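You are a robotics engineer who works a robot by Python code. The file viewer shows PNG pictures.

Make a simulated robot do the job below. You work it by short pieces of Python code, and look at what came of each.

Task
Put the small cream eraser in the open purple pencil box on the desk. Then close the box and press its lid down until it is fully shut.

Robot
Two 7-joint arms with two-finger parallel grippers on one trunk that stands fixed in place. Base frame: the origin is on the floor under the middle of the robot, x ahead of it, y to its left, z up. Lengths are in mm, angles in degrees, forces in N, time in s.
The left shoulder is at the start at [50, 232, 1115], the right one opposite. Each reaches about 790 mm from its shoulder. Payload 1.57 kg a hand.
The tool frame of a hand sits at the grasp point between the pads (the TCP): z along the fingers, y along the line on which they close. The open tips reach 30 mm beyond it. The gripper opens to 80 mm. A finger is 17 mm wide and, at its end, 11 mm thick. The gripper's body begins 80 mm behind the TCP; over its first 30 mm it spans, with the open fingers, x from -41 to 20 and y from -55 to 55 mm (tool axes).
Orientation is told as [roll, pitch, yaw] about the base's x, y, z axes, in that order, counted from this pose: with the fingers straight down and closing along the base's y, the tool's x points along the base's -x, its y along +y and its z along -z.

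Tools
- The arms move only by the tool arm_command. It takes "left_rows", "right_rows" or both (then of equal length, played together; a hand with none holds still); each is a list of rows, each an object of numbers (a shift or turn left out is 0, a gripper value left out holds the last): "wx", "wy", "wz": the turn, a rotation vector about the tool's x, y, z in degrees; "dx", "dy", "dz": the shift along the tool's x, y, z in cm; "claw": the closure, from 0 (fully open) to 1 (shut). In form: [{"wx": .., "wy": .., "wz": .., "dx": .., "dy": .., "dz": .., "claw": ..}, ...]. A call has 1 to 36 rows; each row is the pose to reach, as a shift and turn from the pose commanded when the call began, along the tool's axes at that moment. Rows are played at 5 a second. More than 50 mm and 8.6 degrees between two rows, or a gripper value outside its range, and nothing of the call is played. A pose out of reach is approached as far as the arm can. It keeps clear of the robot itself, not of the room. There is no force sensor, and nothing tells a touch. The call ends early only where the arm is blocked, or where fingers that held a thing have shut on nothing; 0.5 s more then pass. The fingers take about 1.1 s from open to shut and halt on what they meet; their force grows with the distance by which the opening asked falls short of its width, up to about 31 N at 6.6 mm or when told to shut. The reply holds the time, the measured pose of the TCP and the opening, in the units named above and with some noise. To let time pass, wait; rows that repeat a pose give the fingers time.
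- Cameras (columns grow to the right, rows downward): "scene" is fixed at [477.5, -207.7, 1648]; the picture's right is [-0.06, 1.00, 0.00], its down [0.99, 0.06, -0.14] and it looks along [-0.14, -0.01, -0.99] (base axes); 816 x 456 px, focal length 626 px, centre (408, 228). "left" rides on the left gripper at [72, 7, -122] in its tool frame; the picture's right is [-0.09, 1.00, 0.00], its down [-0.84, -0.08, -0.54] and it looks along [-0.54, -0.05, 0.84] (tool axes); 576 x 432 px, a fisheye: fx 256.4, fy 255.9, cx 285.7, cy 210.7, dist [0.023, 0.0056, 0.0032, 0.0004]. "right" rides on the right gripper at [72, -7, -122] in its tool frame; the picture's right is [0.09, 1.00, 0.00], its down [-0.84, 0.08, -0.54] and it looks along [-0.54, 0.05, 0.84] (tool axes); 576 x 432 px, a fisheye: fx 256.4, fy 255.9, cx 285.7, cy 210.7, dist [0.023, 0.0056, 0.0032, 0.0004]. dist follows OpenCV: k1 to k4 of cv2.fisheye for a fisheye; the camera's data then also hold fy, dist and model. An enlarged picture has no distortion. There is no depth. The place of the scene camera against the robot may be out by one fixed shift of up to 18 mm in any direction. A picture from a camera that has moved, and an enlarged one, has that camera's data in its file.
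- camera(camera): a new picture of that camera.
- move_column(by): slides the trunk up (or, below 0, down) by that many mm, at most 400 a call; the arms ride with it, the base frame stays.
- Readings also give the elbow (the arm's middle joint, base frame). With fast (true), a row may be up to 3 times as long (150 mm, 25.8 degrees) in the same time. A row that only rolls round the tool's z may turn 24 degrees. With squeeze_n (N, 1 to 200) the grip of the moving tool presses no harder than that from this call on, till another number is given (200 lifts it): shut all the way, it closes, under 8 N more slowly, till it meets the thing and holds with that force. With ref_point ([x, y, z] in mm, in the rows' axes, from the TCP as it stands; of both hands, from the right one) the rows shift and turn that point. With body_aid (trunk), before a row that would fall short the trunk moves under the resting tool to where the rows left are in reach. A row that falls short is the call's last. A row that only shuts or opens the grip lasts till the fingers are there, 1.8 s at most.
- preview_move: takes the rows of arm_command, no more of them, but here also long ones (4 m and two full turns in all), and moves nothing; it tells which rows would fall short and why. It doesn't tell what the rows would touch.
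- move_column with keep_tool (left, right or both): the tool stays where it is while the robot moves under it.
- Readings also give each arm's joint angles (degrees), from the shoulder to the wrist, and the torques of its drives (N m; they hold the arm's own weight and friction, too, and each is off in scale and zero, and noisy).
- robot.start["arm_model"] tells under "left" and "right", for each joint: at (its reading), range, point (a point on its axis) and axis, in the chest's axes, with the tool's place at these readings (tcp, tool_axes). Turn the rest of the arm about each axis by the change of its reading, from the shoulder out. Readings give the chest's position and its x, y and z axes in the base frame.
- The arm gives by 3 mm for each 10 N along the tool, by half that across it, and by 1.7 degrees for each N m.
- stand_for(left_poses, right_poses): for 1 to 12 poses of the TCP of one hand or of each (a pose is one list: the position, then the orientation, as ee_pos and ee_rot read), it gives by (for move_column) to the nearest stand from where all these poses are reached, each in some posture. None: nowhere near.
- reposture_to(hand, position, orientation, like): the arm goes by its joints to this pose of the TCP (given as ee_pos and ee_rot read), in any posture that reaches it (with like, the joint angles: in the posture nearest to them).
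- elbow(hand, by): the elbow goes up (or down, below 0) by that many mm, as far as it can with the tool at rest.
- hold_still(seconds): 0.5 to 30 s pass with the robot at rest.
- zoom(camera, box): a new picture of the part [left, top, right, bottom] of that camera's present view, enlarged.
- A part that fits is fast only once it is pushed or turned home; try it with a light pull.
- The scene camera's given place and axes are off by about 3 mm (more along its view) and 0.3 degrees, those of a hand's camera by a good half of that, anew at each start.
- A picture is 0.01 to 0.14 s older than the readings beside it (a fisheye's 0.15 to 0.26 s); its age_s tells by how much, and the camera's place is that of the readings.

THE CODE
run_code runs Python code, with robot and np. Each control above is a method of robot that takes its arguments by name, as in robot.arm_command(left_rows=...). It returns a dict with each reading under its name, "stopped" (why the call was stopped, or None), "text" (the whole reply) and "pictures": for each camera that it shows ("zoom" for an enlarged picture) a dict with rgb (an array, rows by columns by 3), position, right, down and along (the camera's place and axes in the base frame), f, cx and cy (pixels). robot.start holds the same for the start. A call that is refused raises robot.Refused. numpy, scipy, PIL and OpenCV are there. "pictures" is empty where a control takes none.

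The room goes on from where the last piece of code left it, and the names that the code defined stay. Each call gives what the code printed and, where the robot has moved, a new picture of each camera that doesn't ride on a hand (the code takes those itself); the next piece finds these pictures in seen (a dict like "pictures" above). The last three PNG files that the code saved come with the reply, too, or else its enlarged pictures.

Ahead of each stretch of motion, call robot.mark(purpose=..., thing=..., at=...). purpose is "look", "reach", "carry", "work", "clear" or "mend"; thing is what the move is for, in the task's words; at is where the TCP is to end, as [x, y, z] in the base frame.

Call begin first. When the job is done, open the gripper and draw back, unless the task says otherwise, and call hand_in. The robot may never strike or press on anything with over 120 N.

Request:
begin()

```text
The code runs in /workdir/runs/start0.
time: 0.0
left_ee_pos: [472.3, -43.4, 1063.1]
left_ee_rot: [0.0, 0.0, 0.0]
left_gripper_width: 79.9
left_joint angles: [96.2, -7.0, -63.1, 56.9, 80.5, -115.2, 63.3]
left_joint torques: [13.67, 0.52, 5.03, 1.66, 0.09, 0.01, -0.15]
left_elbow: [337.7, 177.8, 1153.7]
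right_ee_pos: [288.8, -356.2, 1010.1]
right_ee_rot: [-0.1, -0.1, 0.1]
right_gripper_width: 79.9
right_joint angles: [-0.9, 95.6, 22.4, 128.2, -71.9, 103.0, -138.5]
right_joint torques: [4.29, 8.6, 4.46, -1.61, 0.0, -0.08, 0.07]
right_elbow: [68.0, -520.3, 1152.3]
trunk travel left (down, up): [-283.0, 159.0]
chest position: [-1.5, -1.0, 1113.7]
chest axes: [[1.0, 0.0, 0.0], [0.0, 1.0, 0.0], [0.0, 0.0, 1.0]]
at 0 s; pictures: scene
```

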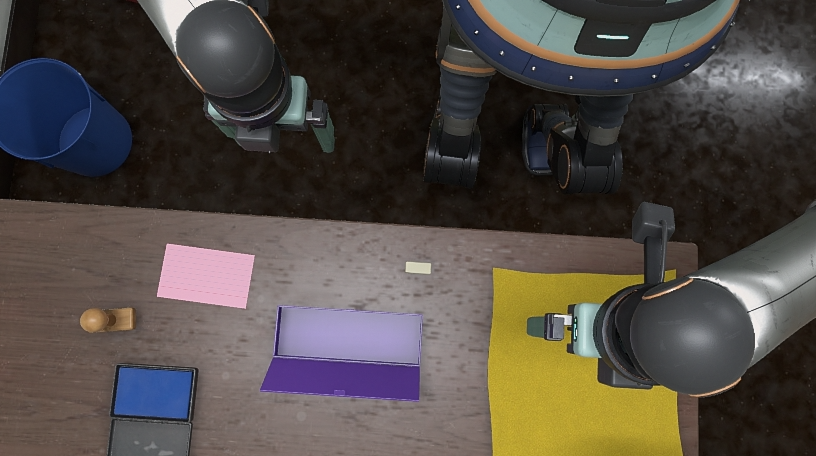

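```python
from PIL import Image
import json
print(robot.start.keys())
print(robot.start['arm_model'])
sc=robot.start['pictures']['scene']
print({k:v for k,v in sc.items() if k!='rgb'})
z=robot.zoom(camera='scene',box=[240,230,460,420])
print({k:v for k,v in z['pictures']['zoom'].items() if k!='rgb'}, z['pictures']['zoom']['rgb'].shape)
Z0=z['pictures']['zoom']
Image.fromarray(Z0['rgb']).save('z0.png')
L0=robot.camera(camera='left')['pictures']['left']
R0=robot.camera(camera='right')['pictures']['right']
Image.fromarray(L0['rgb']).save('l0.png')
Image.fromarray(R0['rgb']).save('r0.png')
print({k:v for k,v in L0.items() if k!='rgb'})
print({k:v for k,v in R0.items() if k!='rgb'})
```

```text
dict_keys(['stopped', 'text', 'time', 'left_ee_pos', 'left_ee_rot', 'left_gripper_width', 'left_joint angles', 'left_joint torques', 'left_elbow', 'right_ee_pos', 'right_ee_rot', 'right_gripper_width', 'right_joint angles', 'right_joint torques', 'right_elbow', 'trunk travel left (down, up)', 'chest position', 'chest axes', 'pictures', 'arm_model'])
{'left': {'at': [96.17, -7.01, -63.09, 56.87, 80.46, -115.17, 63.27], 'range': [[-66.0, 170.0], [-23.0, 147.0], [-147.0, 147.0], [2.0, 144.0], [-164.0, 164.0], [-115.0, 115.0], [-172.0, 172.0]], 'point': [[50.0, 167.7, 0.0], [50.0, 232.1, 0.0], [137.2, 221.3, 9.4], [337.5, 178.5, 40.2], [392.9, 112.4, 76.0], [472.0, -44.1, 158.4], [472.0, -44.1, 103.4]], 'axis': [[0.0, -1.0, 0.0], [-0.1075, 0.0, 0.9942], [-0.9868, 0.122, -0.1067], [0.041, -0.4491, -0.8925], [-0.408, 0.8079, -0.4253], [-0.8926, -0.4508, 0.0001], [0.0, 0.0001, 1.0]], 'slides': [False, False, False, False, False, False, False], 'tcp': [472.0, -44.2, -51.6], 'tool_axes': [[-1.0, -0.0012, 0.0], [-0.0012, 1.0, -0.0001], [0.0, -0.0001, -1.0]]}, 'right': {'at': [-0.87, 95.63, 22.35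, 128.24, -71.92, 103.04, -138.54], 'range': [[-66.0, 170.0], [-23.0, 147.0], [-147.0, 147.0], [2.0, 144.0], [-164.0, 164.0], [-115.0, 115.0], [-172.0, 172.0]], 'point': [[50.0, -167.7, 0.0], [50.0, -232.1, 0.0], [50.1, -320.0, 8.7], [69.0, -524.4, 36.2], [147.2, -480.7, 62.8], [288.6, -355.7, 106.5], [288.6, -355.7, 51.5]], 'axis': [[0.0, -1.0, 0.0], [-0.9999, 0.0, 0.0152], [0.0015, -0.9952, 0.098], [-0.3663, 0.0907, 0.9261], [0.7299, 0.6453, 0.2255], [-0.6623, 0.7492, -0.0001], [-0.0001, -0.0002, -1.0]], 'slides': [False, False, False, False, False, False, False], 'tcp': [288.6, -355.7, -103.5], 'tool_axes': [[-1.0, -0.0002, 0.0001], [-0.0002, 1.0, -0.0002], [-0.0001, -0.0002, -1.0]]}}
{'position': array([ 477.5, -207.7, 1648. ]), 'right': array([-0.0621,  0.9981,  0.    ]), 'down': array([ 0.9879,  0.0614, -0.1421]), 'along': array([-0.1418, -0.0088, -0.9899]), 'f': 626.4, 'cx': 408.0, 'cy': 228.0, 'age_s': 0.127}
{'position': array([ 477.5, -207.7, 1648. ]), 'right': array([-0.0621,  0.9981,  0.    ]), 'down': array([ 0.9879,  0.0614, -0.1421]), 'along': array([-0.1418, -0.0088, -0.9899]), 'f': 1503.4, 'cx': 547.2, 'cy': -4.8, 'age_s': 0.127} (456, 816, 3)
{'position': array([ 400.6,  -38.8, 1184.9]), 'right': array([ 9.110e-02,  9.959e-01, -8.000e-04]), 'down': array([ 0.837 , -0.0762,  0.5418]), 'along': array([ 0.5394, -0.05  , -0.8405]), 'f': 256.4, 'cx': 285.7, 'cy': 210.7, 'fy': 255.9, 'dist': array([0.023 , 0.0056, 0.0032, 0.0004]), 'model': 'fisheye', 'age_s': 0.243}
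{'position': array([ 216.8, -362.3, 1133.6]), 'right': array([-0.0912,  0.9958,  0.0014]), 'down': array([0.8371, 0.0759, 0.5417]), 'along': array([ 0.5393,  0.0505, -0.8405]), 'f': 256.4, 'cx': 285.7, 'cy': 210.7, 'fy': 255.9, 'dist': array([0.023 , 0.0056, 0.0032, 0.0004]), 'model': 'fisheye', 'age_s': 0.234}
at 0 s; pictures: z0.png, l0.png, r0.png
```

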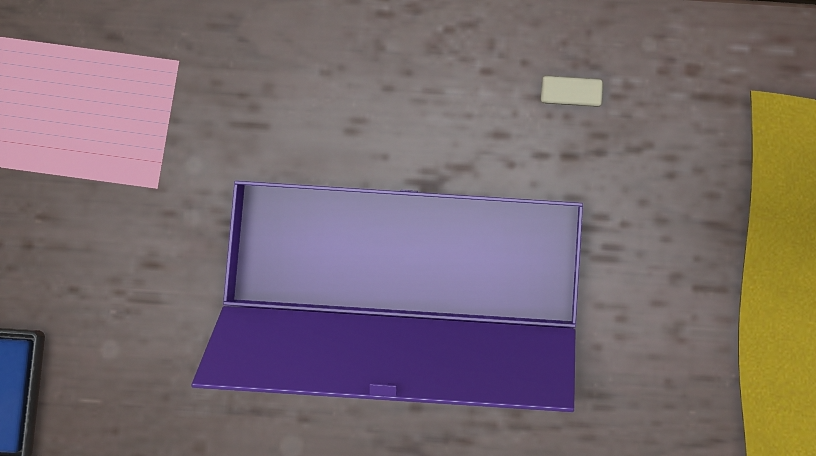

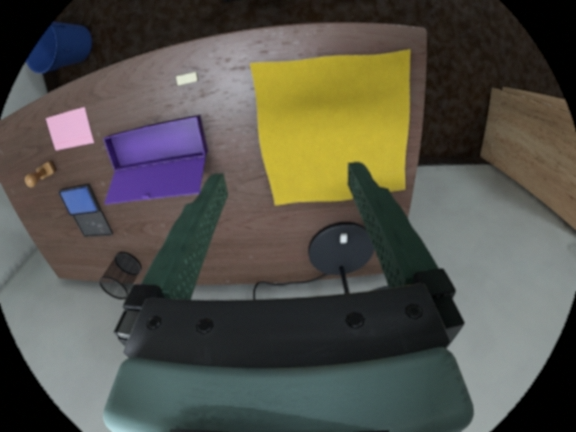

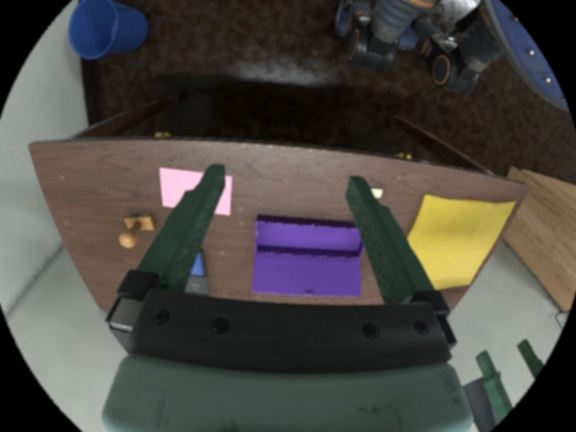

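```python
def zm(cam,box,name):
    p=robot.zoom(camera=cam,box=box)['pictures']['zoom']
    Image.fromarray(p['rgb']).save(name)
    print(name,p['rgb'].shape,{k:v for k,v in p.items() if k!='rgb'})
    return p
ZL=zm('left',[85,55,245,215],'zl.png')
ZR=zm('right',[235,175,395,305],'zr.png')
ZS=zm('scene',[250,250,450,410],'zs.png')
```

```text
zl.png (576, 576, 3) {'position': array([ 400.6,  -38.8, 1184.9]), 'right': array([ 9.110e-02,  9.959e-01, -8.000e-04]), 'down': array([ 0.837 , -0.0762,  0.5418]), 'along': array([ 0.5394, -0.05  , -0.8405]), 'f': 590.0, 'cx': 670.1, 'cy': 542.2, 'age_s': 0.243}
zr.png (576, 576, 3) {'position': array([ 216.8, -362.3, 1133.6]), 'right': array([-0.0912,  0.9958,  0.0014]), 'down': array([0.8371, 0.0759, 0.5417]), 'along': array([ 0.5393,  0.0505, -0.8405]), 'f': 844.2, 'cx': 176.4, 'cy': 177.8, 'age_s': 0.234}
zs.png (456, 816, 3) {'position': array([ 477.5, -207.7, 1648. ]), 'right': array([-0.0621,  0.9981,  0.    ]), 'down': array([ 0.9879,  0.0614, -0.1421]), 'along': array([-0.1418, -0.0088, -0.9899]), 'f': 1785.3, 'cx': 573.3, 'cy': -62.7, 'age_s': 0.127}
at 0 s; pictures: zl.png, zr.png, zs.png
```

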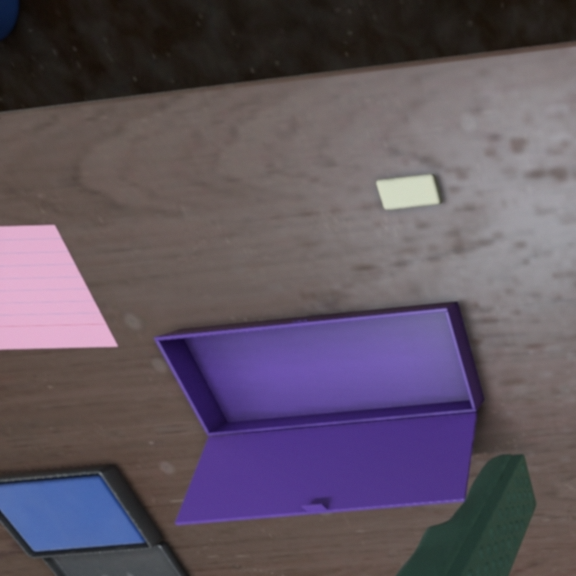

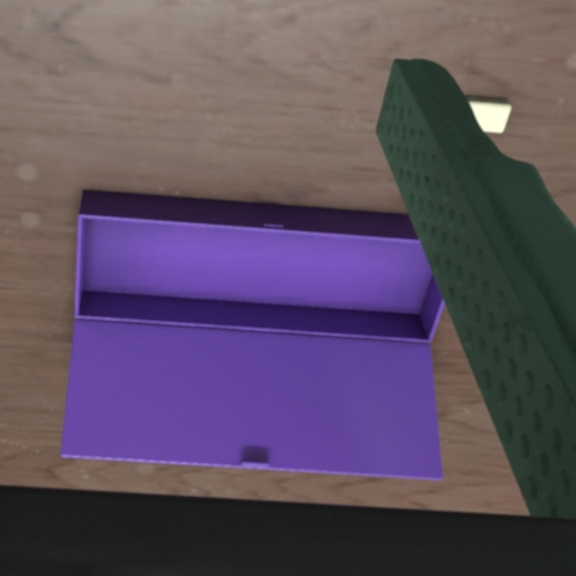

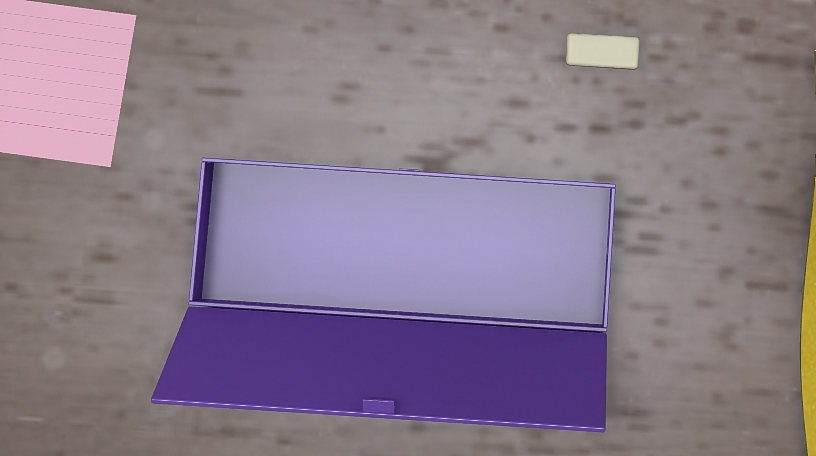

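```python
def ray(p,u,v):
    d=p['along']+p['right']*(u-p['cx'])/p['f']+p['down']*(v-p['cy'])/p['f']
    return np.array(p['position'],float),d/np.linalg.norm(d)
def tri(obs):
    A=np.zeros((3,3));b=np.zeros(3);rs=[]
    for p,u,v in obs:
        o,d=ray(p,u,v);M=np.eye(3)-np.outer(d,d);A+=M;b+=M@o;rs.append((o,M))
    x=np.linalg.solve(A,b)
    return x.round(1),[round(float(np.linalg.norm(M@(x-o))),1) for o,M in rs]
def onz(p,u,v,z):
    o,d=ray(p,u,v);return (o+d*(z-o[2])/d[2]).round(1)
pts={
'rim near right':[(ZL,156,338),(ZR,79,214),(ZS,202,158)],
'rim near left':[(ZL,449,307),None,(ZS,615,184)],
'rim far right':[(ZL,208,434),(ZR,75,318),(ZS,189,305)],
'rim far left':[(ZL,476,410),(ZR,431,341),(ZS,607,330)],
'lid right':[(ZL,177,524),(ZR,62,457),(ZS,151,402)],
'lid left':[(ZL,465,500),(ZR,442,478),(ZS,605,431)],
'tab':[(ZL,316,509),(ZR,254,464),(ZS,379,402)],
'eras far left':[(ZL,439,203),(ZR,503,132),(ZS,638,68)],
'eras near left':[(ZL,432,175),(ZR,511,103),(ZS,639,38)],
'eras near right':[(ZL,376,181),None,(ZS,567,34)],
'eras far right':[(ZL,385,209),None,(ZS,566,65)],
'card near left':[(ZL,55,225),None,(ZS,136,15)],
'card far left':[(ZL,118,346),None,(ZS,111,166)],
}
for k,o in pts.items():
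    oo=[x for x in o if x]
    print(k,'all',tri(oo),'LR',tri(o[:2]) if o[1] else None,'LS',tri([o[0],o[2]]))
```

```text
rim near right all (array([ 469.6, -388.4,  781. ]), [2.2, 0.3, 2.3]) LR (array([ 467.7, -388.3,  782.7]), [0.5, 0.5]) LS (array([ 469.5, -387.8,  781.9]), [2.2, 2.2])
rim near left all (array([ 469.2, -189. ,  778.3]), [2.7, 2.7]) LR None LS (array([ 469.2, -189. ,  778.3]), [2.7, 2.7])
rim far right all (array([ 538.6, -388.2,  782.2]), [3.2, 0.8, 2.9]) LR (array([ 535.8, -387.9,  784.5]), [1.3, 1.3]) LS (array([ 538.5, -388.2,  781.4]), [3.0, 3.0])
rim far left all (array([ 537.9, -188.5,  782.9]), [2.9, 0.5, 2.7]) LR (array([ 534.9, -189. ,  785.4]), [0.7, 0.7]) LS (array([ 538.4, -189.2,  780.1]), [2.7, 2.7])
lid right all (array([ 577. , -387.8,  845.1]), [2.7, 0.8, 2.4]) LR (array([ 574.3, -387.5,  846.8]), [1.1, 1.1]) LS (array([ 577., -388.,  844.]), [2.5, 2.5])
lid left all (array([ 576.6, -188.7,  845.1]), [3.0, 0.5, 2.8]) LR (array([ 573.3, -189.4,  847.3]), [0.7, 0.7]) LS (array([ 577.2, -189.2,  842.9]), [2.8, 2.8])
tab all (array([ 571.9, -288.3,  846.8]), [1.4, 0.9, 1.7]) LR (array([ 571. , -289. ,  847.3]), [0.7, 0.7]) LS (array([ 571.5, -287.5,  847.5]), [1.4, 1.4])
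eras far left all (array([ 411.1, -180.8,  767.4]), [2.8, 1.1, 3.5]) LR (array([ 408.7, -181.7,  769.8]), [0.0, 0.0]) LS (array([ 411.6, -180.5,  770.9]), [3.0, 3.0])
eras near left all (array([ 396.1, -181. ,  765.6]), [2.6, 1.5, 3.5]) LR (array([ 393.8, -181.9,  767.9]), [0.4, 0.4]) LS (array([ 397. , -180.6,  770.3]), [2.9, 2.9])
eras near right all (array([ 396.9, -216.1,  767.7]), [2.9, 2.9]) LR None LS (array([ 396.9, -216.1,  767.7]), [2.9, 2.9])
eras far right all (array([ 412. , -215.9,  767.5]), [3.2, 3.2]) LR None LS (array([ 412. , -215.9,  767.5]), [3.2, 3.2])
card near left all (array([ 400.8, -431.3,  760.5]), [2.3, 2.3]) LR None LS (array([ 400.8, -431.3,  760.5]), [2.3, 2.3])
card far left all (array([ 476. , -436.8,  759.8]), [2.3, 2.3]) LR None LS (array([ 476. , -436.8,  759.8]), [2.3, 2.3])
at 0 s; pictures: none, as the robot has not moved
```

```python
from scipy.spatial.transform import Rotation as Ro, Slerp
R0m=np.diag([-1.,1,-1])
def Rof(rpy): return Ro.from_euler('xyz',rpy,degrees=True).as_matrix()@R0m
cmd={'p':np.array([288.7,-356.0,1010.3]),'R':Rof([0,0,0])}
def mkrows(poses):
    rows=[]
    for p,R,c in poses:
        d=cmd['R'].T@(np.array(p)-cmd['p'])/10
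        w=Ro.from_matrix(cmd['R'].T@R).as_rotvec(degrees=True)
        r=dict(dx=float(d[0]),dy=float(d[1]),dz=float(d[2]),wx=float(w[0]),wy=float(w[1]),wz=float(w[2]))
        if c is not None: r['claw']=float(c)
        rows.append(r)
    return rows
V=Rof([0,0,0])
test=[([401,-199,860],V,None),([401,-199,792],V,None),([401,-199,850],V,None),([500,-288,850],V,None),([500,-288,797],V,None),([510,-288,900],V,None),([595,-288,900],V,None),([595,-288,855],V,None),([540,-288,870],V,None),([480,-288,815],V,None)]
print(robot.preview_move(right_rows=mkrows(test))['text'])
a=zm('scene',[300,290,390,340],'a.png')
b=zm('scene',[295,360,385,410],'b.png')
c=zm('left',[115,150,211,222],'c.png')
```

```text
right hand would fall short: row 2, 5, 7, 8, 9 (row 2: joint 1, 2 at its end (1 is at the shoulder); short by 13.0 mm and 0.0 degrees; another posture of the arm reaches the last pose; with body_aid the robot looks for a place from which the rows are in reach)
a.png (456, 816, 3) {'position': array([ 477.5, -207.7, 1648. ]), 'right': array([-0.0621,  0.9981,  0.    ]), 'down': array([ 0.9879,  0.0614, -0.1421]), 'along': array([-0.1418, -0.0088, -0.9899]), 'f': 5679.6, 'cx': 979.2, 'cy': -560.8, 'age_s': 0.127}
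b.png (456, 816, 3) {'position': array([ 477.5, -207.7, 1648. ]), 'right': array([-0.0621,  0.9981,  0.    ]), 'down': array([ 0.9879,  0.0614, -0.1421]), 'along': array([-0.1418, -0.0088, -0.9899]), 'f': 5679.6, 'cx': 1024.5, 'cy': -1195.5, 'age_s': 0.127}
c.png (576, 576, 3) {'position': array([ 400.6,  -38.8, 1184.9]), 'right': array([ 9.110e-02,  9.959e-01, -8.000e-04]), 'down': array([ 0.837 , -0.0762,  0.5418]), 'along': array([ 0.5394, -0.05  , -0.8405]), 'f': 1173.6, 'cx': 927.1, 'cy': 422.8, 'age_s': 0.243}
at 0 s; pictures: scene, a.png, b.png, c.png
```

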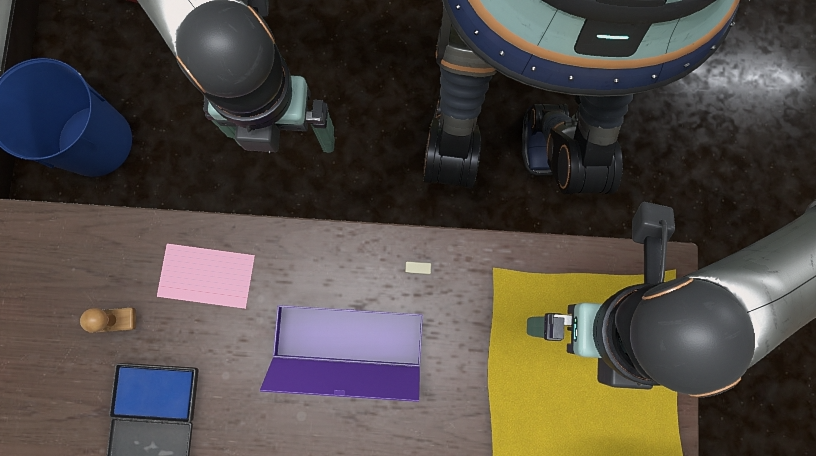

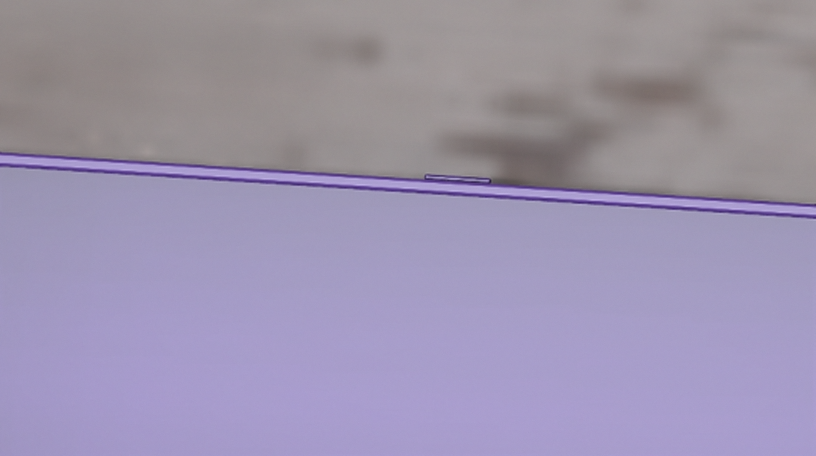

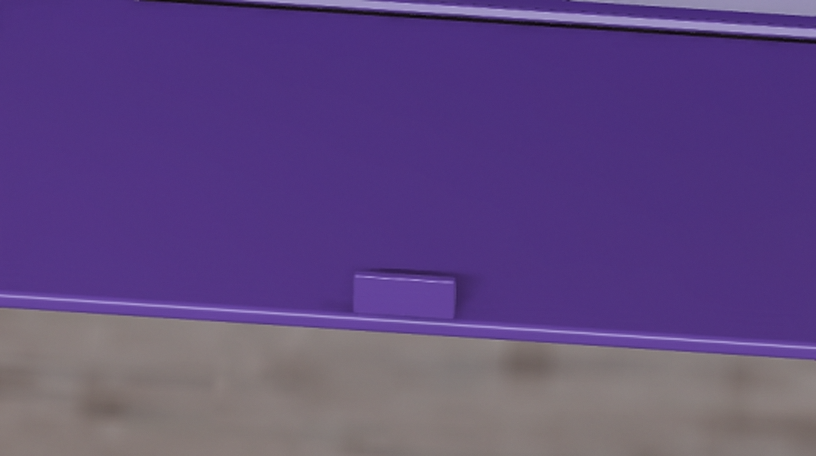

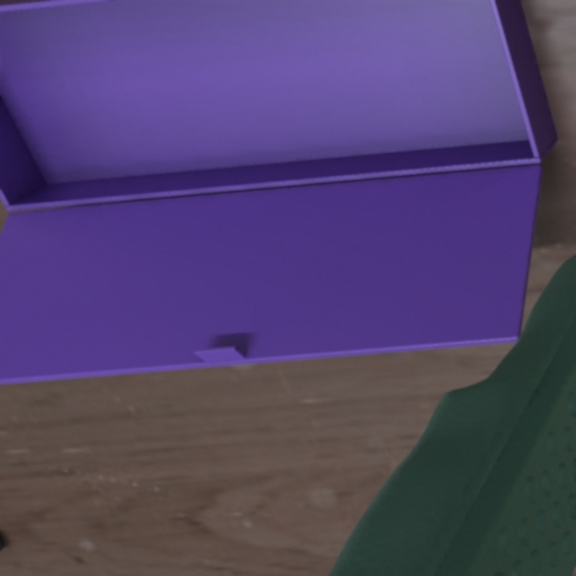

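```python
from scipy.optimize import least_squares
AM=robot.start['arm_model']
chest=np.array([0,0,1114.])
def fk(q,side='right',ch=None):
    m=AM[side];R=np.eye(3);t=np.zeros(3);P=[]
    for i in range(7):
        a=np.array(m['axis'][i]);a=a/np.linalg.norm(a);p=np.array(m['point'][i])
        P.append(R@p+t)
        Ri=Ro.from_rotvec(a*np.radians(q[i]-m['at'][i])).as_matrix()
        t=R@(p-Ri@p)+t;R=R@Ri
    c=chest if ch is None else ch
    return R@np.array(m['tcp'])+t+c, R@np.array(m['tool_axes']).T, np.array(P)+c
def ik(p,R,q0,side='right',w=0.02,ch=None,ez=None):
    rg=np.array(AM[side]['range'])
    def f(q):
        pp,RR,P=fk(q,side,ch)
        e=[] if ez is None else [0.2*(P[3][2]-ez)]
        return np.r_[pp-p,5*Ro.from_matrix(RR@R.T).as_rotvec(degrees=True),w*(q-q0),e]
    s=least_squares(f,np.clip(q0,rg[:,0]+.1,rg[:,1]-.1),bounds=(rg[:,0],rg[:,1]))
    return s.x, np.linalg.norm(s.fun[:6])
q0=np.array(robot.start['right_joint angles'])
print(fk(q0)[:2])
for seed in ([70,40,-60,90,-70,100,-90],[100,40,-80,90,-70,100,-90],[70,40,90,90,-70,100,-90],[110,40,120,90,-70,100,-90]):
    q=np.array(seed,float);print('seed',seed)
    for p,R,_ in test:
        q,e=ik(np.array(p,float),R,q)
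        print(p,q.round(0),round(e,1),fk(q)[2][3].round(0))
print(robot.stand_for(right_poses=[list(map(float,p))+[0,0,0] for p,_,_ in test])['text'])
```

```text
(array([ 288.82577653, -355.58301413, 1010.57469483]), array([[-9.99999353e-01,  9.88344151e-04,  6.06316551e-04],
       [ 9.89110317e-04,  9.99998709e-01,  1.29765773e-03],
       [-6.05073238e-04,  1.29823660e-03, -9.99998999e-01]]))
seed [70, 40, -60, 90, -70, 100, -90]
[401, -199, 860] [  69.   48.  -73.  112. -102.   96. -118.] 0.0 [ 248. -439. 1044.]
[401, -199, 792] [  62.   47.  -78.  109. -110.   88. -120.] 0.0 [ 241. -435. 1019.]
[401, -199, 850] [  68.   48.  -74.  112. -104.   95. -119.] 0.0 [ 247. -439. 1041.]
[500, -288, 850] [  72.   47.  -73.   84. -103.   92. -145.] 0.0 [ 255. -435. 1053.]
[500, -288, 797] [  67.   46.  -75.   81. -105.   86. -146.] 0.0 [ 253. -430. 1033.]
[510, -288, 900] [  77.   46.  -71.   82. -100.   98. -146.] 0.0 [ 265. -430. 1072.]
[595, -288, 900] [  83.   28.  -74.   47. -103.   95. -163.] 0.0 [ 318. -354. 1088.]
[595, -288, 855] [  79.   27.  -74.   45. -104.   90. -163.] 0.0 [ 316. -351. 1068.]
[540, -288, 870] [  76.   40.  -73.   71. -102.   94. -151.] 0.0 [ 281. -408. 1064.]
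[480, -288, 815] [  68.   50.  -75.   89. -104.   88. -143.] 0.0 [ 242. -445. 1042.]
seed [100, 40, -80, 90, -70, 100, -90]
[401, -199, 860] [  86.   50.  -94.  112.  -95.   85. -117.] 0.0 [ 255. -443. 1098.]
[401, -199, 792] [  79.   48.  -98.  109. -103.   77. -117.] 0.0 [ 258. -437. 1069.]
[401, -199, 850] [  85.   49.  -94.  112.  -96.   84. -117.] 0.0 [ 256. -443. 1094.]
[500, -288, 850] [  85.   48.  -93.   84.  -93.   83. -144.] 0.0 [ 260. -439. 1095.]
[500, -288, 797] [  80.   47.  -95.   81.  -95.   77. -145.] 0.0 [ 263. -433. 1073.]
[510, -288, 900] [  90.   47.  -91.   82.  -90.   89. -145.] 0.0 [ 265. -435. 1114.]
[595, -288, 900] [  90.   29.  -91.   47.  -90.   89. -162.] 0.0 [ 318. -357. 1113.]
[595, -288, 855] [  85.   28.  -91.   45.  -91.   85. -163.] 0.0 [ 318. -353. 1092.]
[540, -288, 870] [  87.   41.  -91.   71.  -91.   86. -150.] 0.0 [ 283. -412. 1101.]
[480, -288, 815] [  81.   51.  -94.   89.  -95.   79. -141.] 0.0 [ 249. -447. 1081.]
seed [70, 40, 90, 90, -70, 100, -90]
[401, -199, 860] [  46.   38.  -44.  112. -117.  115. -126.] 0.0 [ 234. -402.  958.]
[401, -199, 792] [  40.   39.  -48.  109. -124.  105. -129.] 0.0 [ 213. -404.  938.]
[401, -199, 850] [  45.   38.  -44.  112. -118.  113. -126.] 0.0 [ 231. -403.  955.]
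[500, -288, 850] [  55.   39.  -44.   84. -120.  106. -151.] 0.0 [ 251. -409.  989.]
[500, -288, 797] [  50.   39.  -46.   81. -123.   99. -152.] 0.0 [ 242. -405.  971.]
[510, -288, 900] [  61.   38.  -43.   82. -118.  112. -151.] 0.0 [ 268. -403. 1011.]
[595, -288, 900] [  75.   24.  -49.   47. -125.  104. -166.] 0.0 [ 319. -337. 1054.]
[595, -288, 855] [  71.   23.  -50.   45. -125.   98. -167.] 0.0 [ 315. -335. 1035.]
[540, -288, 870] [  63.   34.  -47.   71. -121.  106. -156.] 0.0 [ 280. -385. 1011.]
[480, -288, 815] [  49.   42.  -46.   89. -120.  102. -149.] 0.0 [ 231. -420.  976.]
seed [110, 40, 120, 90, -70, 100, -90]
[401, -199, 860] [ 124.  -23.  147.  103. -116.  -55.  -54.] 75.5 [ 289. -127. 1252.]
[401, -199, 792] [ 112.  -23.  147.   99. -108.  -50.  -58.] 71.0 [ 312. -127. 1200.]
[401, -199, 850] [ 122.  -23.  147.  103. -115.  -55.  -55.] 75.1 [ 293. -127. 1245.]
[500, -288, 850] [ 113.  -22.  139.   84. -121.  -56.  -43.] 0.0 [ 311. -136. 1211.]
[500, -288, 797] [ 107.  -20.  141.   81. -119.  -51.  -44.] 0.0 [ 324. -144. 1180.]
[510, -288, 900] [ 118.  -22.  137.   82. -124.  -63.  -40.] 0.0 [ 302. -133. 1231.]
[595, -288, 900] [ 105.  -11.  132.   47. -129.  -74.  -24.] 0.0 [ 335. -189. 1176.]
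[595, -288, 855] [ 100.  -11.  133.   45. -128.  -70.  -24.] 0.0 [ 340. -192. 1151.]
[540, -288, 870] [ 111.  -19.  136.   71. -125.  -63.  -36.] 0.0 [ 320. -151. 1200.]
[480, -288, 815] [ 111.  -22.  142.   89. -118.  -50.  -47.] 0.0 [ 315. -135. 1201.]
by: 0.0
at 0 s; pictures: scene
```

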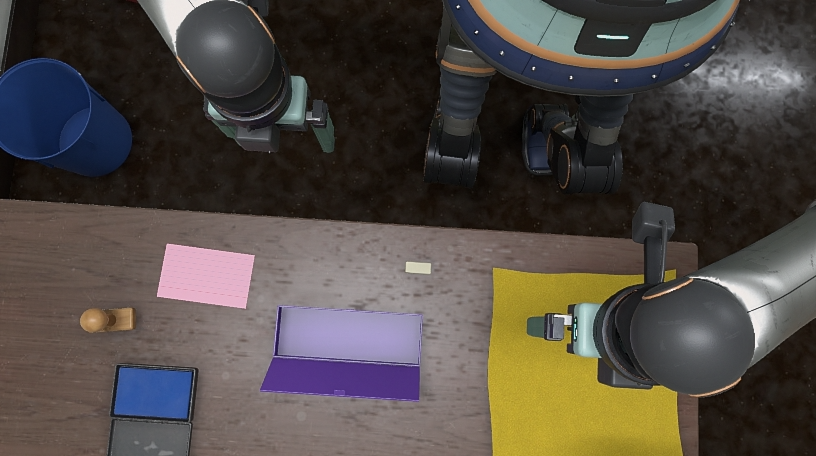

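```python
pre=np.array([401,-199,865.])
q1,e=ik(pre,V,np.array([69,48,-73,112,-102,96,-118.]))
print(q1)
for s in np.linspace(0,1,11):
    p,R,P=fk(q0+(q1-q0)*s)
    print(round(s,1),p.round(0),Ro.from_matrix(R@R0m).as_euler('xyz',degrees=True).round(0),'elbow',P[3].round(0),'wrist',P[5].round(0))
```

```text
[  69.58252063   48.29357555  -72.80897137  112.63975198 -101.81849071
   96.62372266 -118.37332823]
0.0 [ 289. -356. 1011.] [ 0. -0. -0.] elbow [  69. -524. 1150.] wrist [ 289. -356. 1221.]
0.1 [ 296. -359.  991.] [ 4.  0. -5.] elbow [  68. -526. 1125.] wrist [ 296. -372. 1201.]
0.2 [ 306. -355.  971.] [ 7.  1. -8.] elbow [  74. -526. 1100.] wrist [ 306. -380. 1180.]
0.3 [ 317. -345.  951.] [  9.   2. -10.] elbow [  85. -523. 1078.] wrist [ 318. -380. 1158.]
0.4 [ 329. -330.  932.] [ 11.   3. -11.] elbow [ 101. -517. 1058.] wrist [ 333. -371. 1138.]
0.5 [ 342. -310.  915.] [ 12.   4. -10.] elbow [ 121. -509. 1042.] wrist [ 348. -355. 1120.]
0.6 [ 355. -286.  900.] [12.  5. -9.] elbow [ 145. -499. 1031.] wrist [ 364. -331. 1105.]
0.7 [ 367. -262.  888.] [11.  4. -7.] elbow [ 171. -487. 1026.] wrist [ 378. -302. 1094.]
0.8 [ 378. -237.  878.] [ 8.  4. -5.] elbow [ 197. -473. 1027.] wrist [ 389. -269. 1086.]
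0.9 [ 390. -216.  871.] [ 5.  2. -3.] elbow [ 224. -457. 1034.] wrist [ 397. -234. 1080.]
1.0 [ 401. -199.  865.] [ 0. -0. -0.] elbow [ 249. -439. 1046.] wrist [ 401. -199. 1075.]
at 0 s; pictures: none, as the robot has not moved
```

```python
def show(r):
    print('stopped',r['stopped'],'t',r['time'],r['right_ee_pos'],r['right_ee_rot'],'w',r['right_gripper_width'],'q',r['right_joint angles'],'tq',r['right_joint torques'],'chest',r['chest position'])
robot.mark(purpose='reach',thing='small cream eraser',at=[401,-199,865])
r=robot.reposture_to(hand='right',position=[401,-199,865],orientation=[0,0,0],like=[float(x) for x in q1])
show(r)
cmd['p']=pre.copy();cmd['R']=V.copy()
R1=robot.camera(camera='right')['pictures']['right'];Image.fromarray(R1['rgb']).save('r1.png')
```

```text
stopped None t 3.1 [401.5, -198.9, 864.7] [-0.2, 0.0, 0.2] w 79.9 q [69.6, 48.2, -73.1, 112.5, -101.9, 96.5, -118.5] tq [10.73, 1.43, 5.35, 0.34, 0.11, -0.09, 0.03] chest [-1.4, -0.9, 1113.8]
at 3 s; pictures: scene, r1.png
```

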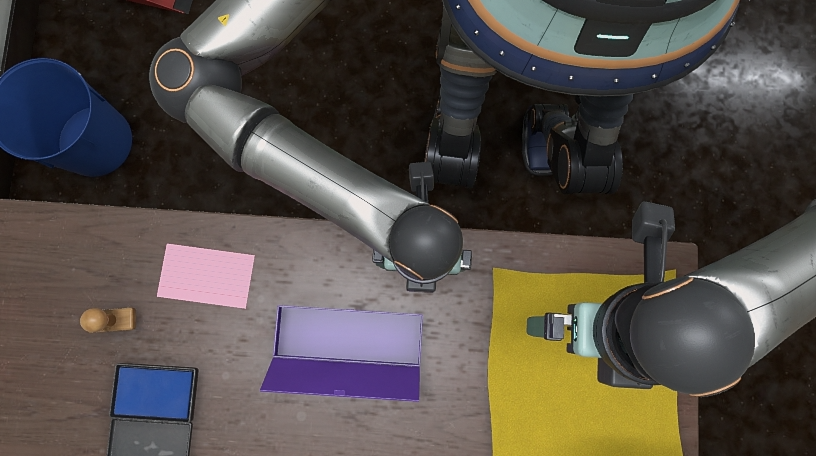

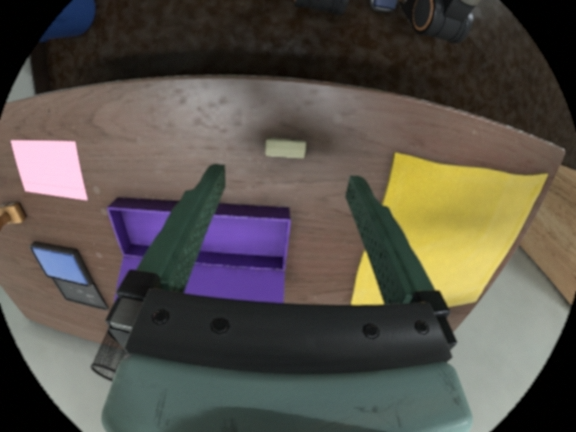

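```python
E1=zm('right',[246,110,326,190],'e1.png')
B1=zm('right',[90,130,310,320],'b1.png')
EL=zm('left',[150,45,226,121],'el.png')
```

```text
e1.png (576, 576, 3) {'position': array([ 329.7, -205.4,  986.9]), 'right': array([-0.0935,  0.9956, -0.0021]), 'down': array([0.8382, 0.0799, 0.5396]), 'along': array([ 0.5374,  0.0487, -0.8419]), 'f': 1715.2, 'cx': 285.3, 'cy': 714.6, 'age_s': 0.25}
b1.png (576, 576, 3) {'position': array([ 329.7, -205.4,  986.9]), 'right': array([-0.0935,  0.9956, -0.0021]), 'down': array([0.8382, 0.0799, 0.5396]), 'along': array([ 0.5374,  0.0487, -0.8419]), 'f': 520.2, 'cx': 523.3, 'cy': 245.7, 'age_s': 0.25}
el.png (576, 576, 3) {'position': array([ 400.6,  -38.8, 1184.9]), 'right': array([ 9.130e-02,  9.958e-01, -7.000e-04]), 'down': array([ 0.8369, -0.0764,  0.5419]), 'along': array([ 0.5395, -0.0501, -0.8404]), 'f': 1251.9, 'cx': 867.5, 'cy': 1040.2, 'age_s': 0.226}
at 3 s; pictures: e1.png, b1.png, el.png
```

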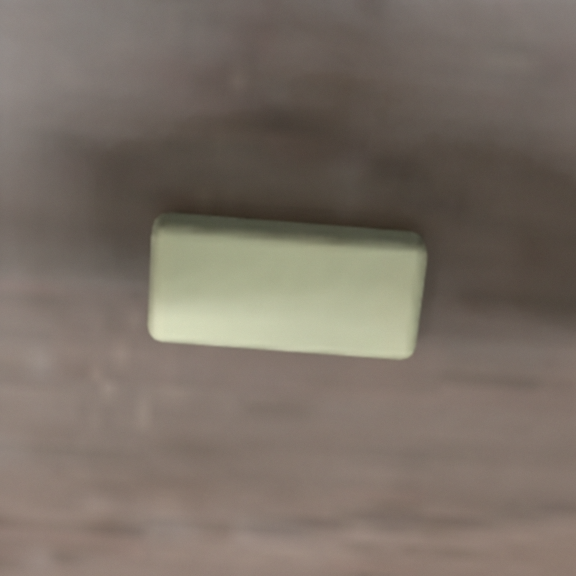

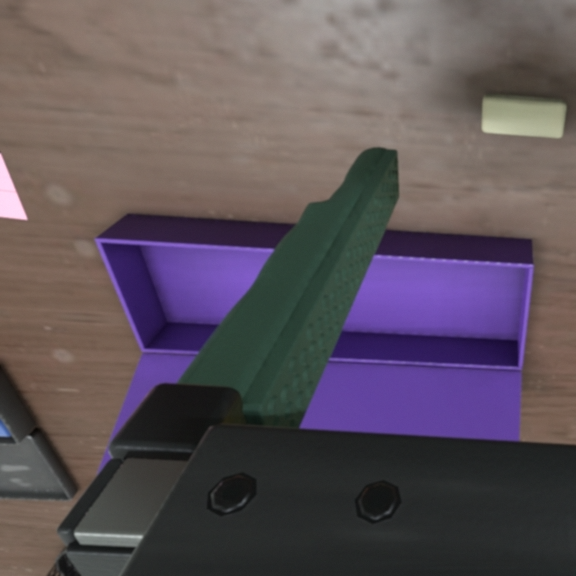

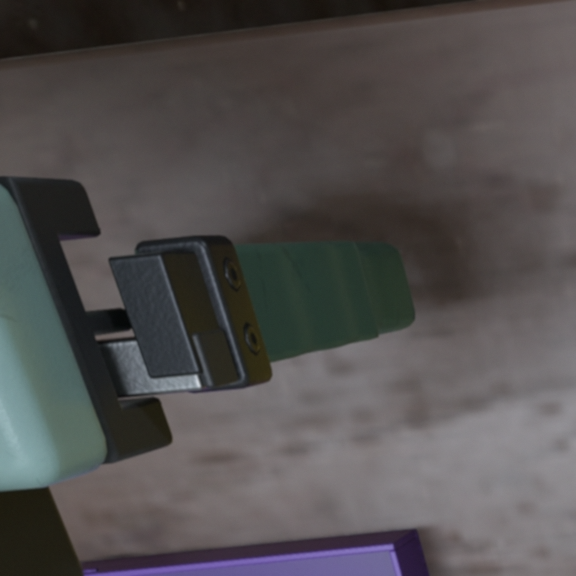

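```python
import cv2
pts={
'rim near right':[(ZL,156,338),(ZR,79,214),(B1,96,239)],
'rim near left':[(ZL,449,307),(B1,533,264)],
'rim far right':[(ZL,208,434),(ZR,75,318),(B1,141,352)],
'rim far left':[(ZL,476,410),(ZR,431,341),(B1,522,370)],
'bot near right':[(ZR,83,190),(B1,127,214)],
'bot near left':[(ZL,458,302),(B1,532,239)],
'eras far left':[(ZL,439,203),(ZR,503,132),(E1,413,360)],
'eras near left':[(ZL,432,175),(ZR,511,103),(E1,427,252)],
'eras near right':[(ZL,376,181),(E1,151,232)],
'eras far right':[(ZL,385,209),(E1,148,340)],
'card far left':[(ZL,118,346),(B1,27,220)],
'spot1':[(ZL,133,322),(ZR,27,172),(B1,58,195)],
'spot2':[(ZL,159,366),(ZR,30,219),(B1,84,248)],
'spot3':[(ZL,167,469),(B1,62,355)],
}
for k,o in pts.items(): print(k,tri(o))
def proj(p,X):
    X=np.asarray(X,float)-p['position']
    x=X@p['right'];y=X@p['down'];z=X@p['along']
    if p.get('model')=='fisheye':
        rr=np.hypot(x,y);th=np.arctan2(rr,z);k=p['dist']
        td=th*(1+k[0]*th**2+k[1]*th**4+k[2]*th**6+k[3]*th**8)
        return p['cx']+p['f']*td*x/rr,p['cy']+p['fy']*td*y/rr
    return p['cx']+p['f']*x/z,p['cy']+p['f']*y/z
def ortho(p,z,xr,yr,s=0.5):
    xs=np.arange(*xr,s);ys=np.arange(*yr,s);Y,X=np.meshgrid(ys,xs)
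    u,v=proj(p,np.stack([X,Y,np.full_like(X,z)],-1))
    return cv2.remap(p['rgb'],u.astype('f4'),v.astype('f4'),cv2.INTER_CUBIC)
for z in (754,757,760,763,766):
    out=[]
    for p in (L0,R0,R1):
        im=ortho(p,z,(380.,500.),(-580.,-410.)).astype(float)
        g=im[...,0]; th=(np.percentile(g,80)+np.percentile(g,25))/2
        m=g>th
        out.append((round(380+0.5*np.mean([np.argmax(m[:,c]) for c in range(80,160)]),1), round(-580+0.5*np.mean([np.argmax(m[r_,:]) for r_ in range(50,140)]),1)))
    o2=[]
    for p in (L0,R0,R1):
        im=ortho(p,z,(370.,500.),(-120.,20.)).astype(float)
        g=im[...,0]-im[...,2]; th=(np.percentile(g,80)+np.percentile(g,10))/2
        m=g>th
        o2.append((round(370+0.5*np.mean([np.argmax(m[:,c]) for c in range(100,200)]),1), round(-120+0.5*np.mean([np.argmax(m[r_,:]) for r_ in range(80,140)]),1)))
    print(z,np.array(out).tolist(),np.array(o2).tolist())
for z in (766,768,770):
    print(z,[onz(E1,u,v,z) for u,v in [(151,232),(427,252),(413,360),(148,340)]])
print(onz(E1,290,221,760),onz(E1,290,221,762))
```

```text
rim near right (array([ 468.7, -387.3,  785.2]), [2.1, 2.2, 3.8])
rim near left (array([ 466. , -187.7,  787.1]), [1.1, 1.1])
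rim far right (array([ 536.3, -386.3,  787.6]), [2.8, 2.4, 4.1])
rim far left (array([ 534.9, -188.3,  786.9]), [1.0, 1.5, 1.7])
bot near right (array([ 470.7, -388.7,  761.5]), [2.5, 2.5])
bot near left (array([ 466.5, -188.3,  765.1]), [0.4, 0.4])
eras far left (array([ 409.3, -181.5,  770.4]), [0.6, 0.8, 1.4])
eras near left (array([ 394.7, -181.6,  768.6]), [0.6, 1.5, 2.0])
eras near right (array([ 395.1, -215.6,  772.7]), [1.4, 1.4])
eras far right (array([ 409.6, -215.4,  772.5]), [1.2, 1.2])
card far left (array([ 470.8, -422.5,  777.5]), [1.2, 1.2])
spot1 (array([ 460.8, -417. ,  762.4]), [2.2, 2.2, 3.9])
spot2 (array([ 490.9, -415.5,  762.8]), [1.8, 2.4, 3.8])
spot3 (array([ 563.1, -444. ,  773.4]), [1.1, 1.1])
754 [[391.8, -569.0], [392.8, -568.4], [402.1, -580.0]] [[396.7, -94.0], [402.6, -85.0], [400.3, -88.4]]
757 [[391.7, -565.3], [391.2, -566.9], [401.0, -577.5]] [[396.7, -93.6], [401.3, -87.1], [399.4, -89.8]]
760 [[391.4, -561.7], [389.8, -565.4], [399.9, -572.7]] [[396.8, -93.1], [400.1, -89.1], [398.6, -91.3]]
763 [[391.2, -558.0], [388.3, -563.9], [398.7, -567.9]] [[396.8, -92.7], [398.8, -91.2], [397.8, -92.7]]
766 [[391.0, -554.4], [386.7, -562.4], [397.5, -563.2]] [[396.9, -92.3], [397.4, -93.3], [396.9, -94.2]]
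766 [array([ 398.4, -216.9,  766. ]), array([ 397.6, -180.9,  766. ]), array([ 412.4, -180.8,  766. ]), array([ 413. , -216.6,  766. ])]
768 [array([ 397.8, -216.8,  768. ]), array([ 397. , -181.2,  768. ]), array([ 411.7, -181. ,  768. ]), array([ 412.2, -216.5,  768. ])]
770 [array([ 397.1, -216.7,  770. ]), array([ 396.4, -181.4,  770. ]), array([ 410.9, -181.2,  770. ]), array([ 411.5, -216.4,  770. ])]
[ 397.  -198.9  760. ] [ 396.4 -199.   762. ]
at 3 s; pictures: none, as the robot has not moved
```

```python
ims=[ortho(p,762,(330.,620.),(-620.,200.),1.0) for p in (sc,L0,R0,R1)]
for im in ims:
    for x in range(350,620,50): im[x-330,::4]=[0,255,0]
    for y in range(-600,200,50): im[::4,y+620]=[0,255,0]
Image.fromarray(np.vstack(ims)).save('o.png')
for z in (782,785,788):
    print(z,[onz(B1,u,v,z) for u,v in [(96,239),(533,264),(141,352),(522,370)]])
    print(z,[onz(ZS,u,v,z) for u,v in [(202,158),(615,184),(189,305),(607,330)]])
```

```text
782 [array([ 475.7, -391.7,  782. ]), array([ 470.4, -188. ,  782. ]), array([ 547.9, -392.5,  782. ]), array([ 541.8, -186.6,  782. ])]
782 [array([ 471.7, -387.2,  782. ]), array([ 471.7, -188. ,  782. ]), array([ 541.3, -387. ,  782. ]), array([ 540.5, -187.7,  782. ])]
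785 [array([ 473.5, -388.9,  785. ]), array([ 468.3, -188.2,  785. ]), array([ 544.7, -389.8,  785. ]), array([ 538.7, -186.9,  785. ])]
785 [array([ 471.7, -386.6,  785. ]), array([ 471.7, -188. ,  785. ]), array([ 541. , -386.4,  785. ]), array([ 540.3, -187.8,  785. ])]
788 [array([ 471.4, -386.2,  788. ]), array([ 466.3, -188.5,  788. ]), array([ 541.5, -387. ,  788. ]), array([ 535.6, -187.2,  788. ])]
788 [array([ 471.7, -385.9,  788. ]), array([ 471.8, -188.1,  788. ]), array([ 540.8, -385.7,  788. ]), array([ 540.1, -187.9,  788. ])]
at 3 s; pictures: o.png
```

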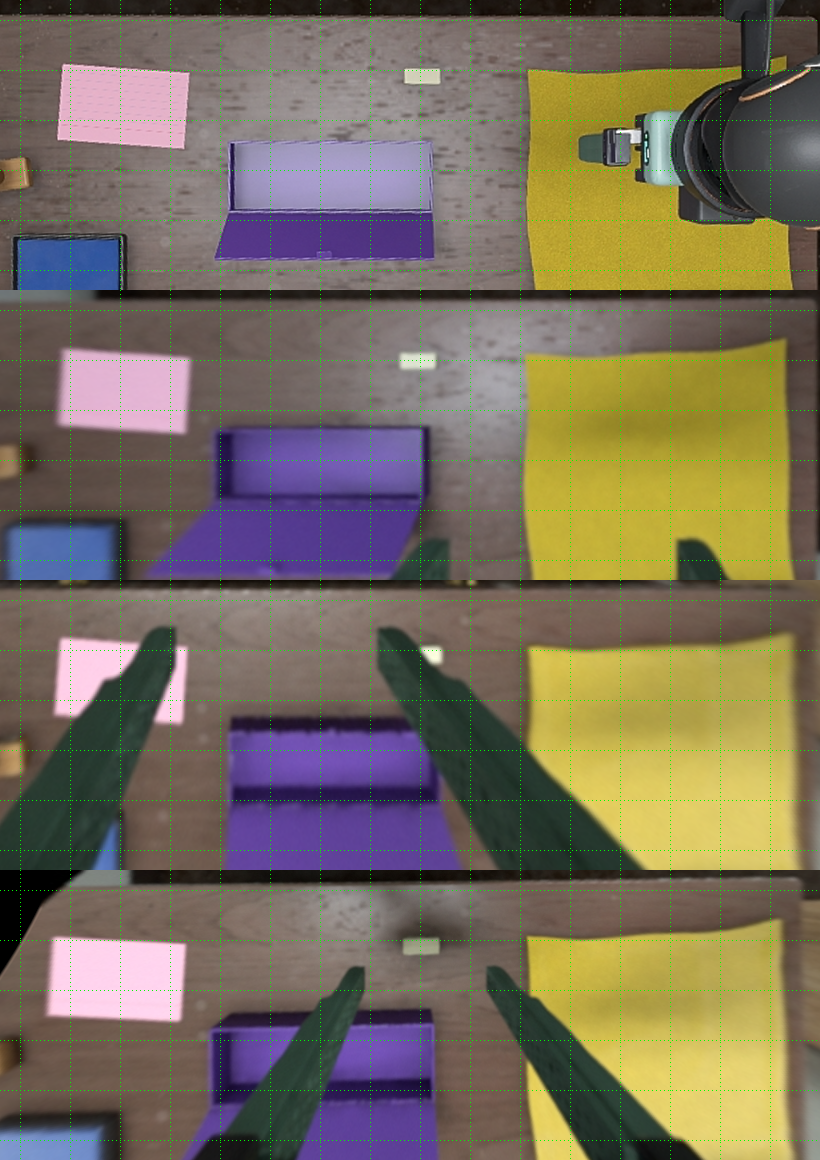

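```python
C1=zm('right',[0,115,110,225],'c1.png')
C2=zm('right',[370,120,576,320],'c2.png')
CS=zm('scene',[140,220,300,330],'cs.png')
```

```text
c1.png (576, 576, 3) {'position': array([ 329.7, -205.4,  986.9]), 'right': array([-0.0935,  0.9956, -0.0021]), 'down': array([0.8382, 0.0799, 0.5396]), 'along': array([ 0.5374,  0.0487, -0.8419]), 'f': 257.6, 'cx': 552.1, 'cy': 552.1, 'age_s': 0.25}
c2.png (576, 576, 3) {'position': array([ 329.7, -205.4,  986.9]), 'right': array([-0.0935,  0.9956, -0.0021]), 'down': array([0.8382, 0.0799, 0.5396]), 'along': array([ 0.5374,  0.0487, -0.8419]), 'f': 134.3, 'cx': 287.8, 'cy': 287.8, 'age_s': 0.25}
cs.png (456, 816, 3) {'position': array([ 477.5, -207.7, 1648. ]), 'right': array([-0.0621,  0.9981,  0.    ]), 'down': array([ 0.9879,  0.0614, -0.1421]), 'along': array([-0.1418, -0.0088, -0.9899]), 'f': 2596.8, 'cx': 1187.3, 'cy': 33.2, 'age_s': 0.11}
at 3 s; pictures: c1.png, c2.png, cs.png
```

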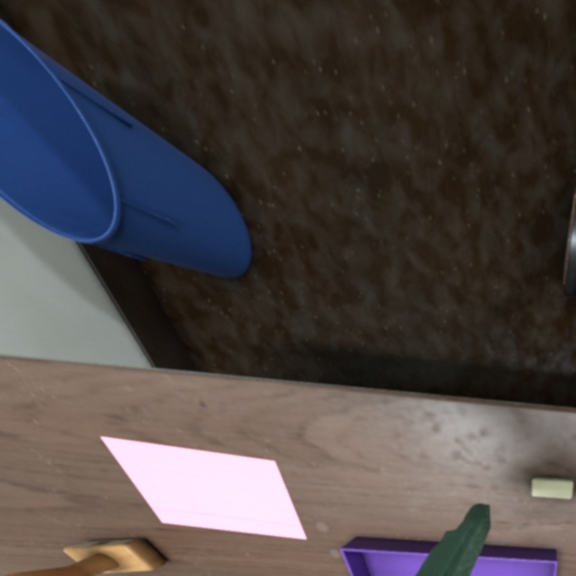

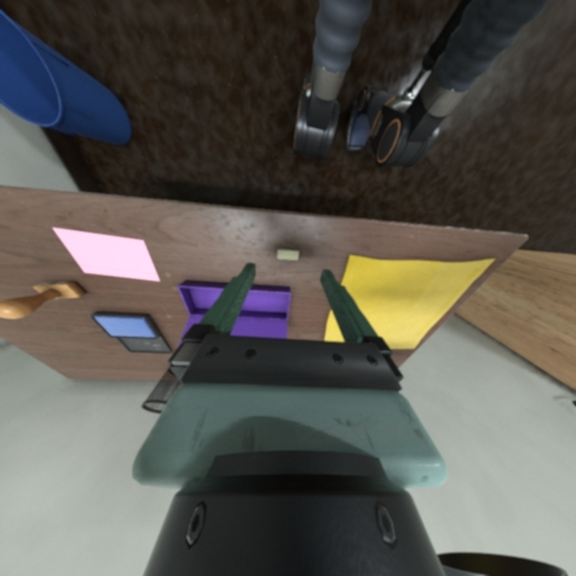

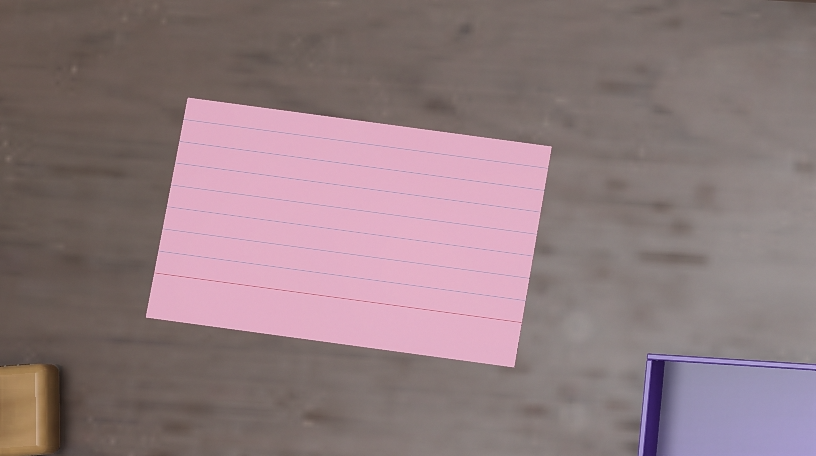

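```python
CS2=zm('scene',[480,210,720,340],'cs2.png')
CL2=zm('left',[240,10,440,220],'cl2.png')
```

```text
cs2.png (456, 816, 3) {'position': array([ 477.5, -207.7, 1648. ]), 'right': array([-0.0621,  0.9981,  0.    ]), 'down': array([ 0.9879,  0.0614, -0.1421]), 'along': array([-0.1418, -0.0088, -0.9899]), 'f': 2129.8, 'cx': -244.8, 'cy': 68.2, 'age_s': 0.11}
cl2.png (576, 576, 3) {'position': array([ 400.6,  -38.8, 1184.9]), 'right': array([ 9.130e-02,  9.958e-01, -7.000e-04]), 'down': array([ 0.8369, -0.0764,  0.5419]), 'along': array([ 0.5395, -0.0501, -0.8404]), 'f': 489.5, 'cx': 129.3, 'cy': 555.8, 'age_s': 0.226}
at 3 s; pictures: cs2.png, cl2.png
```

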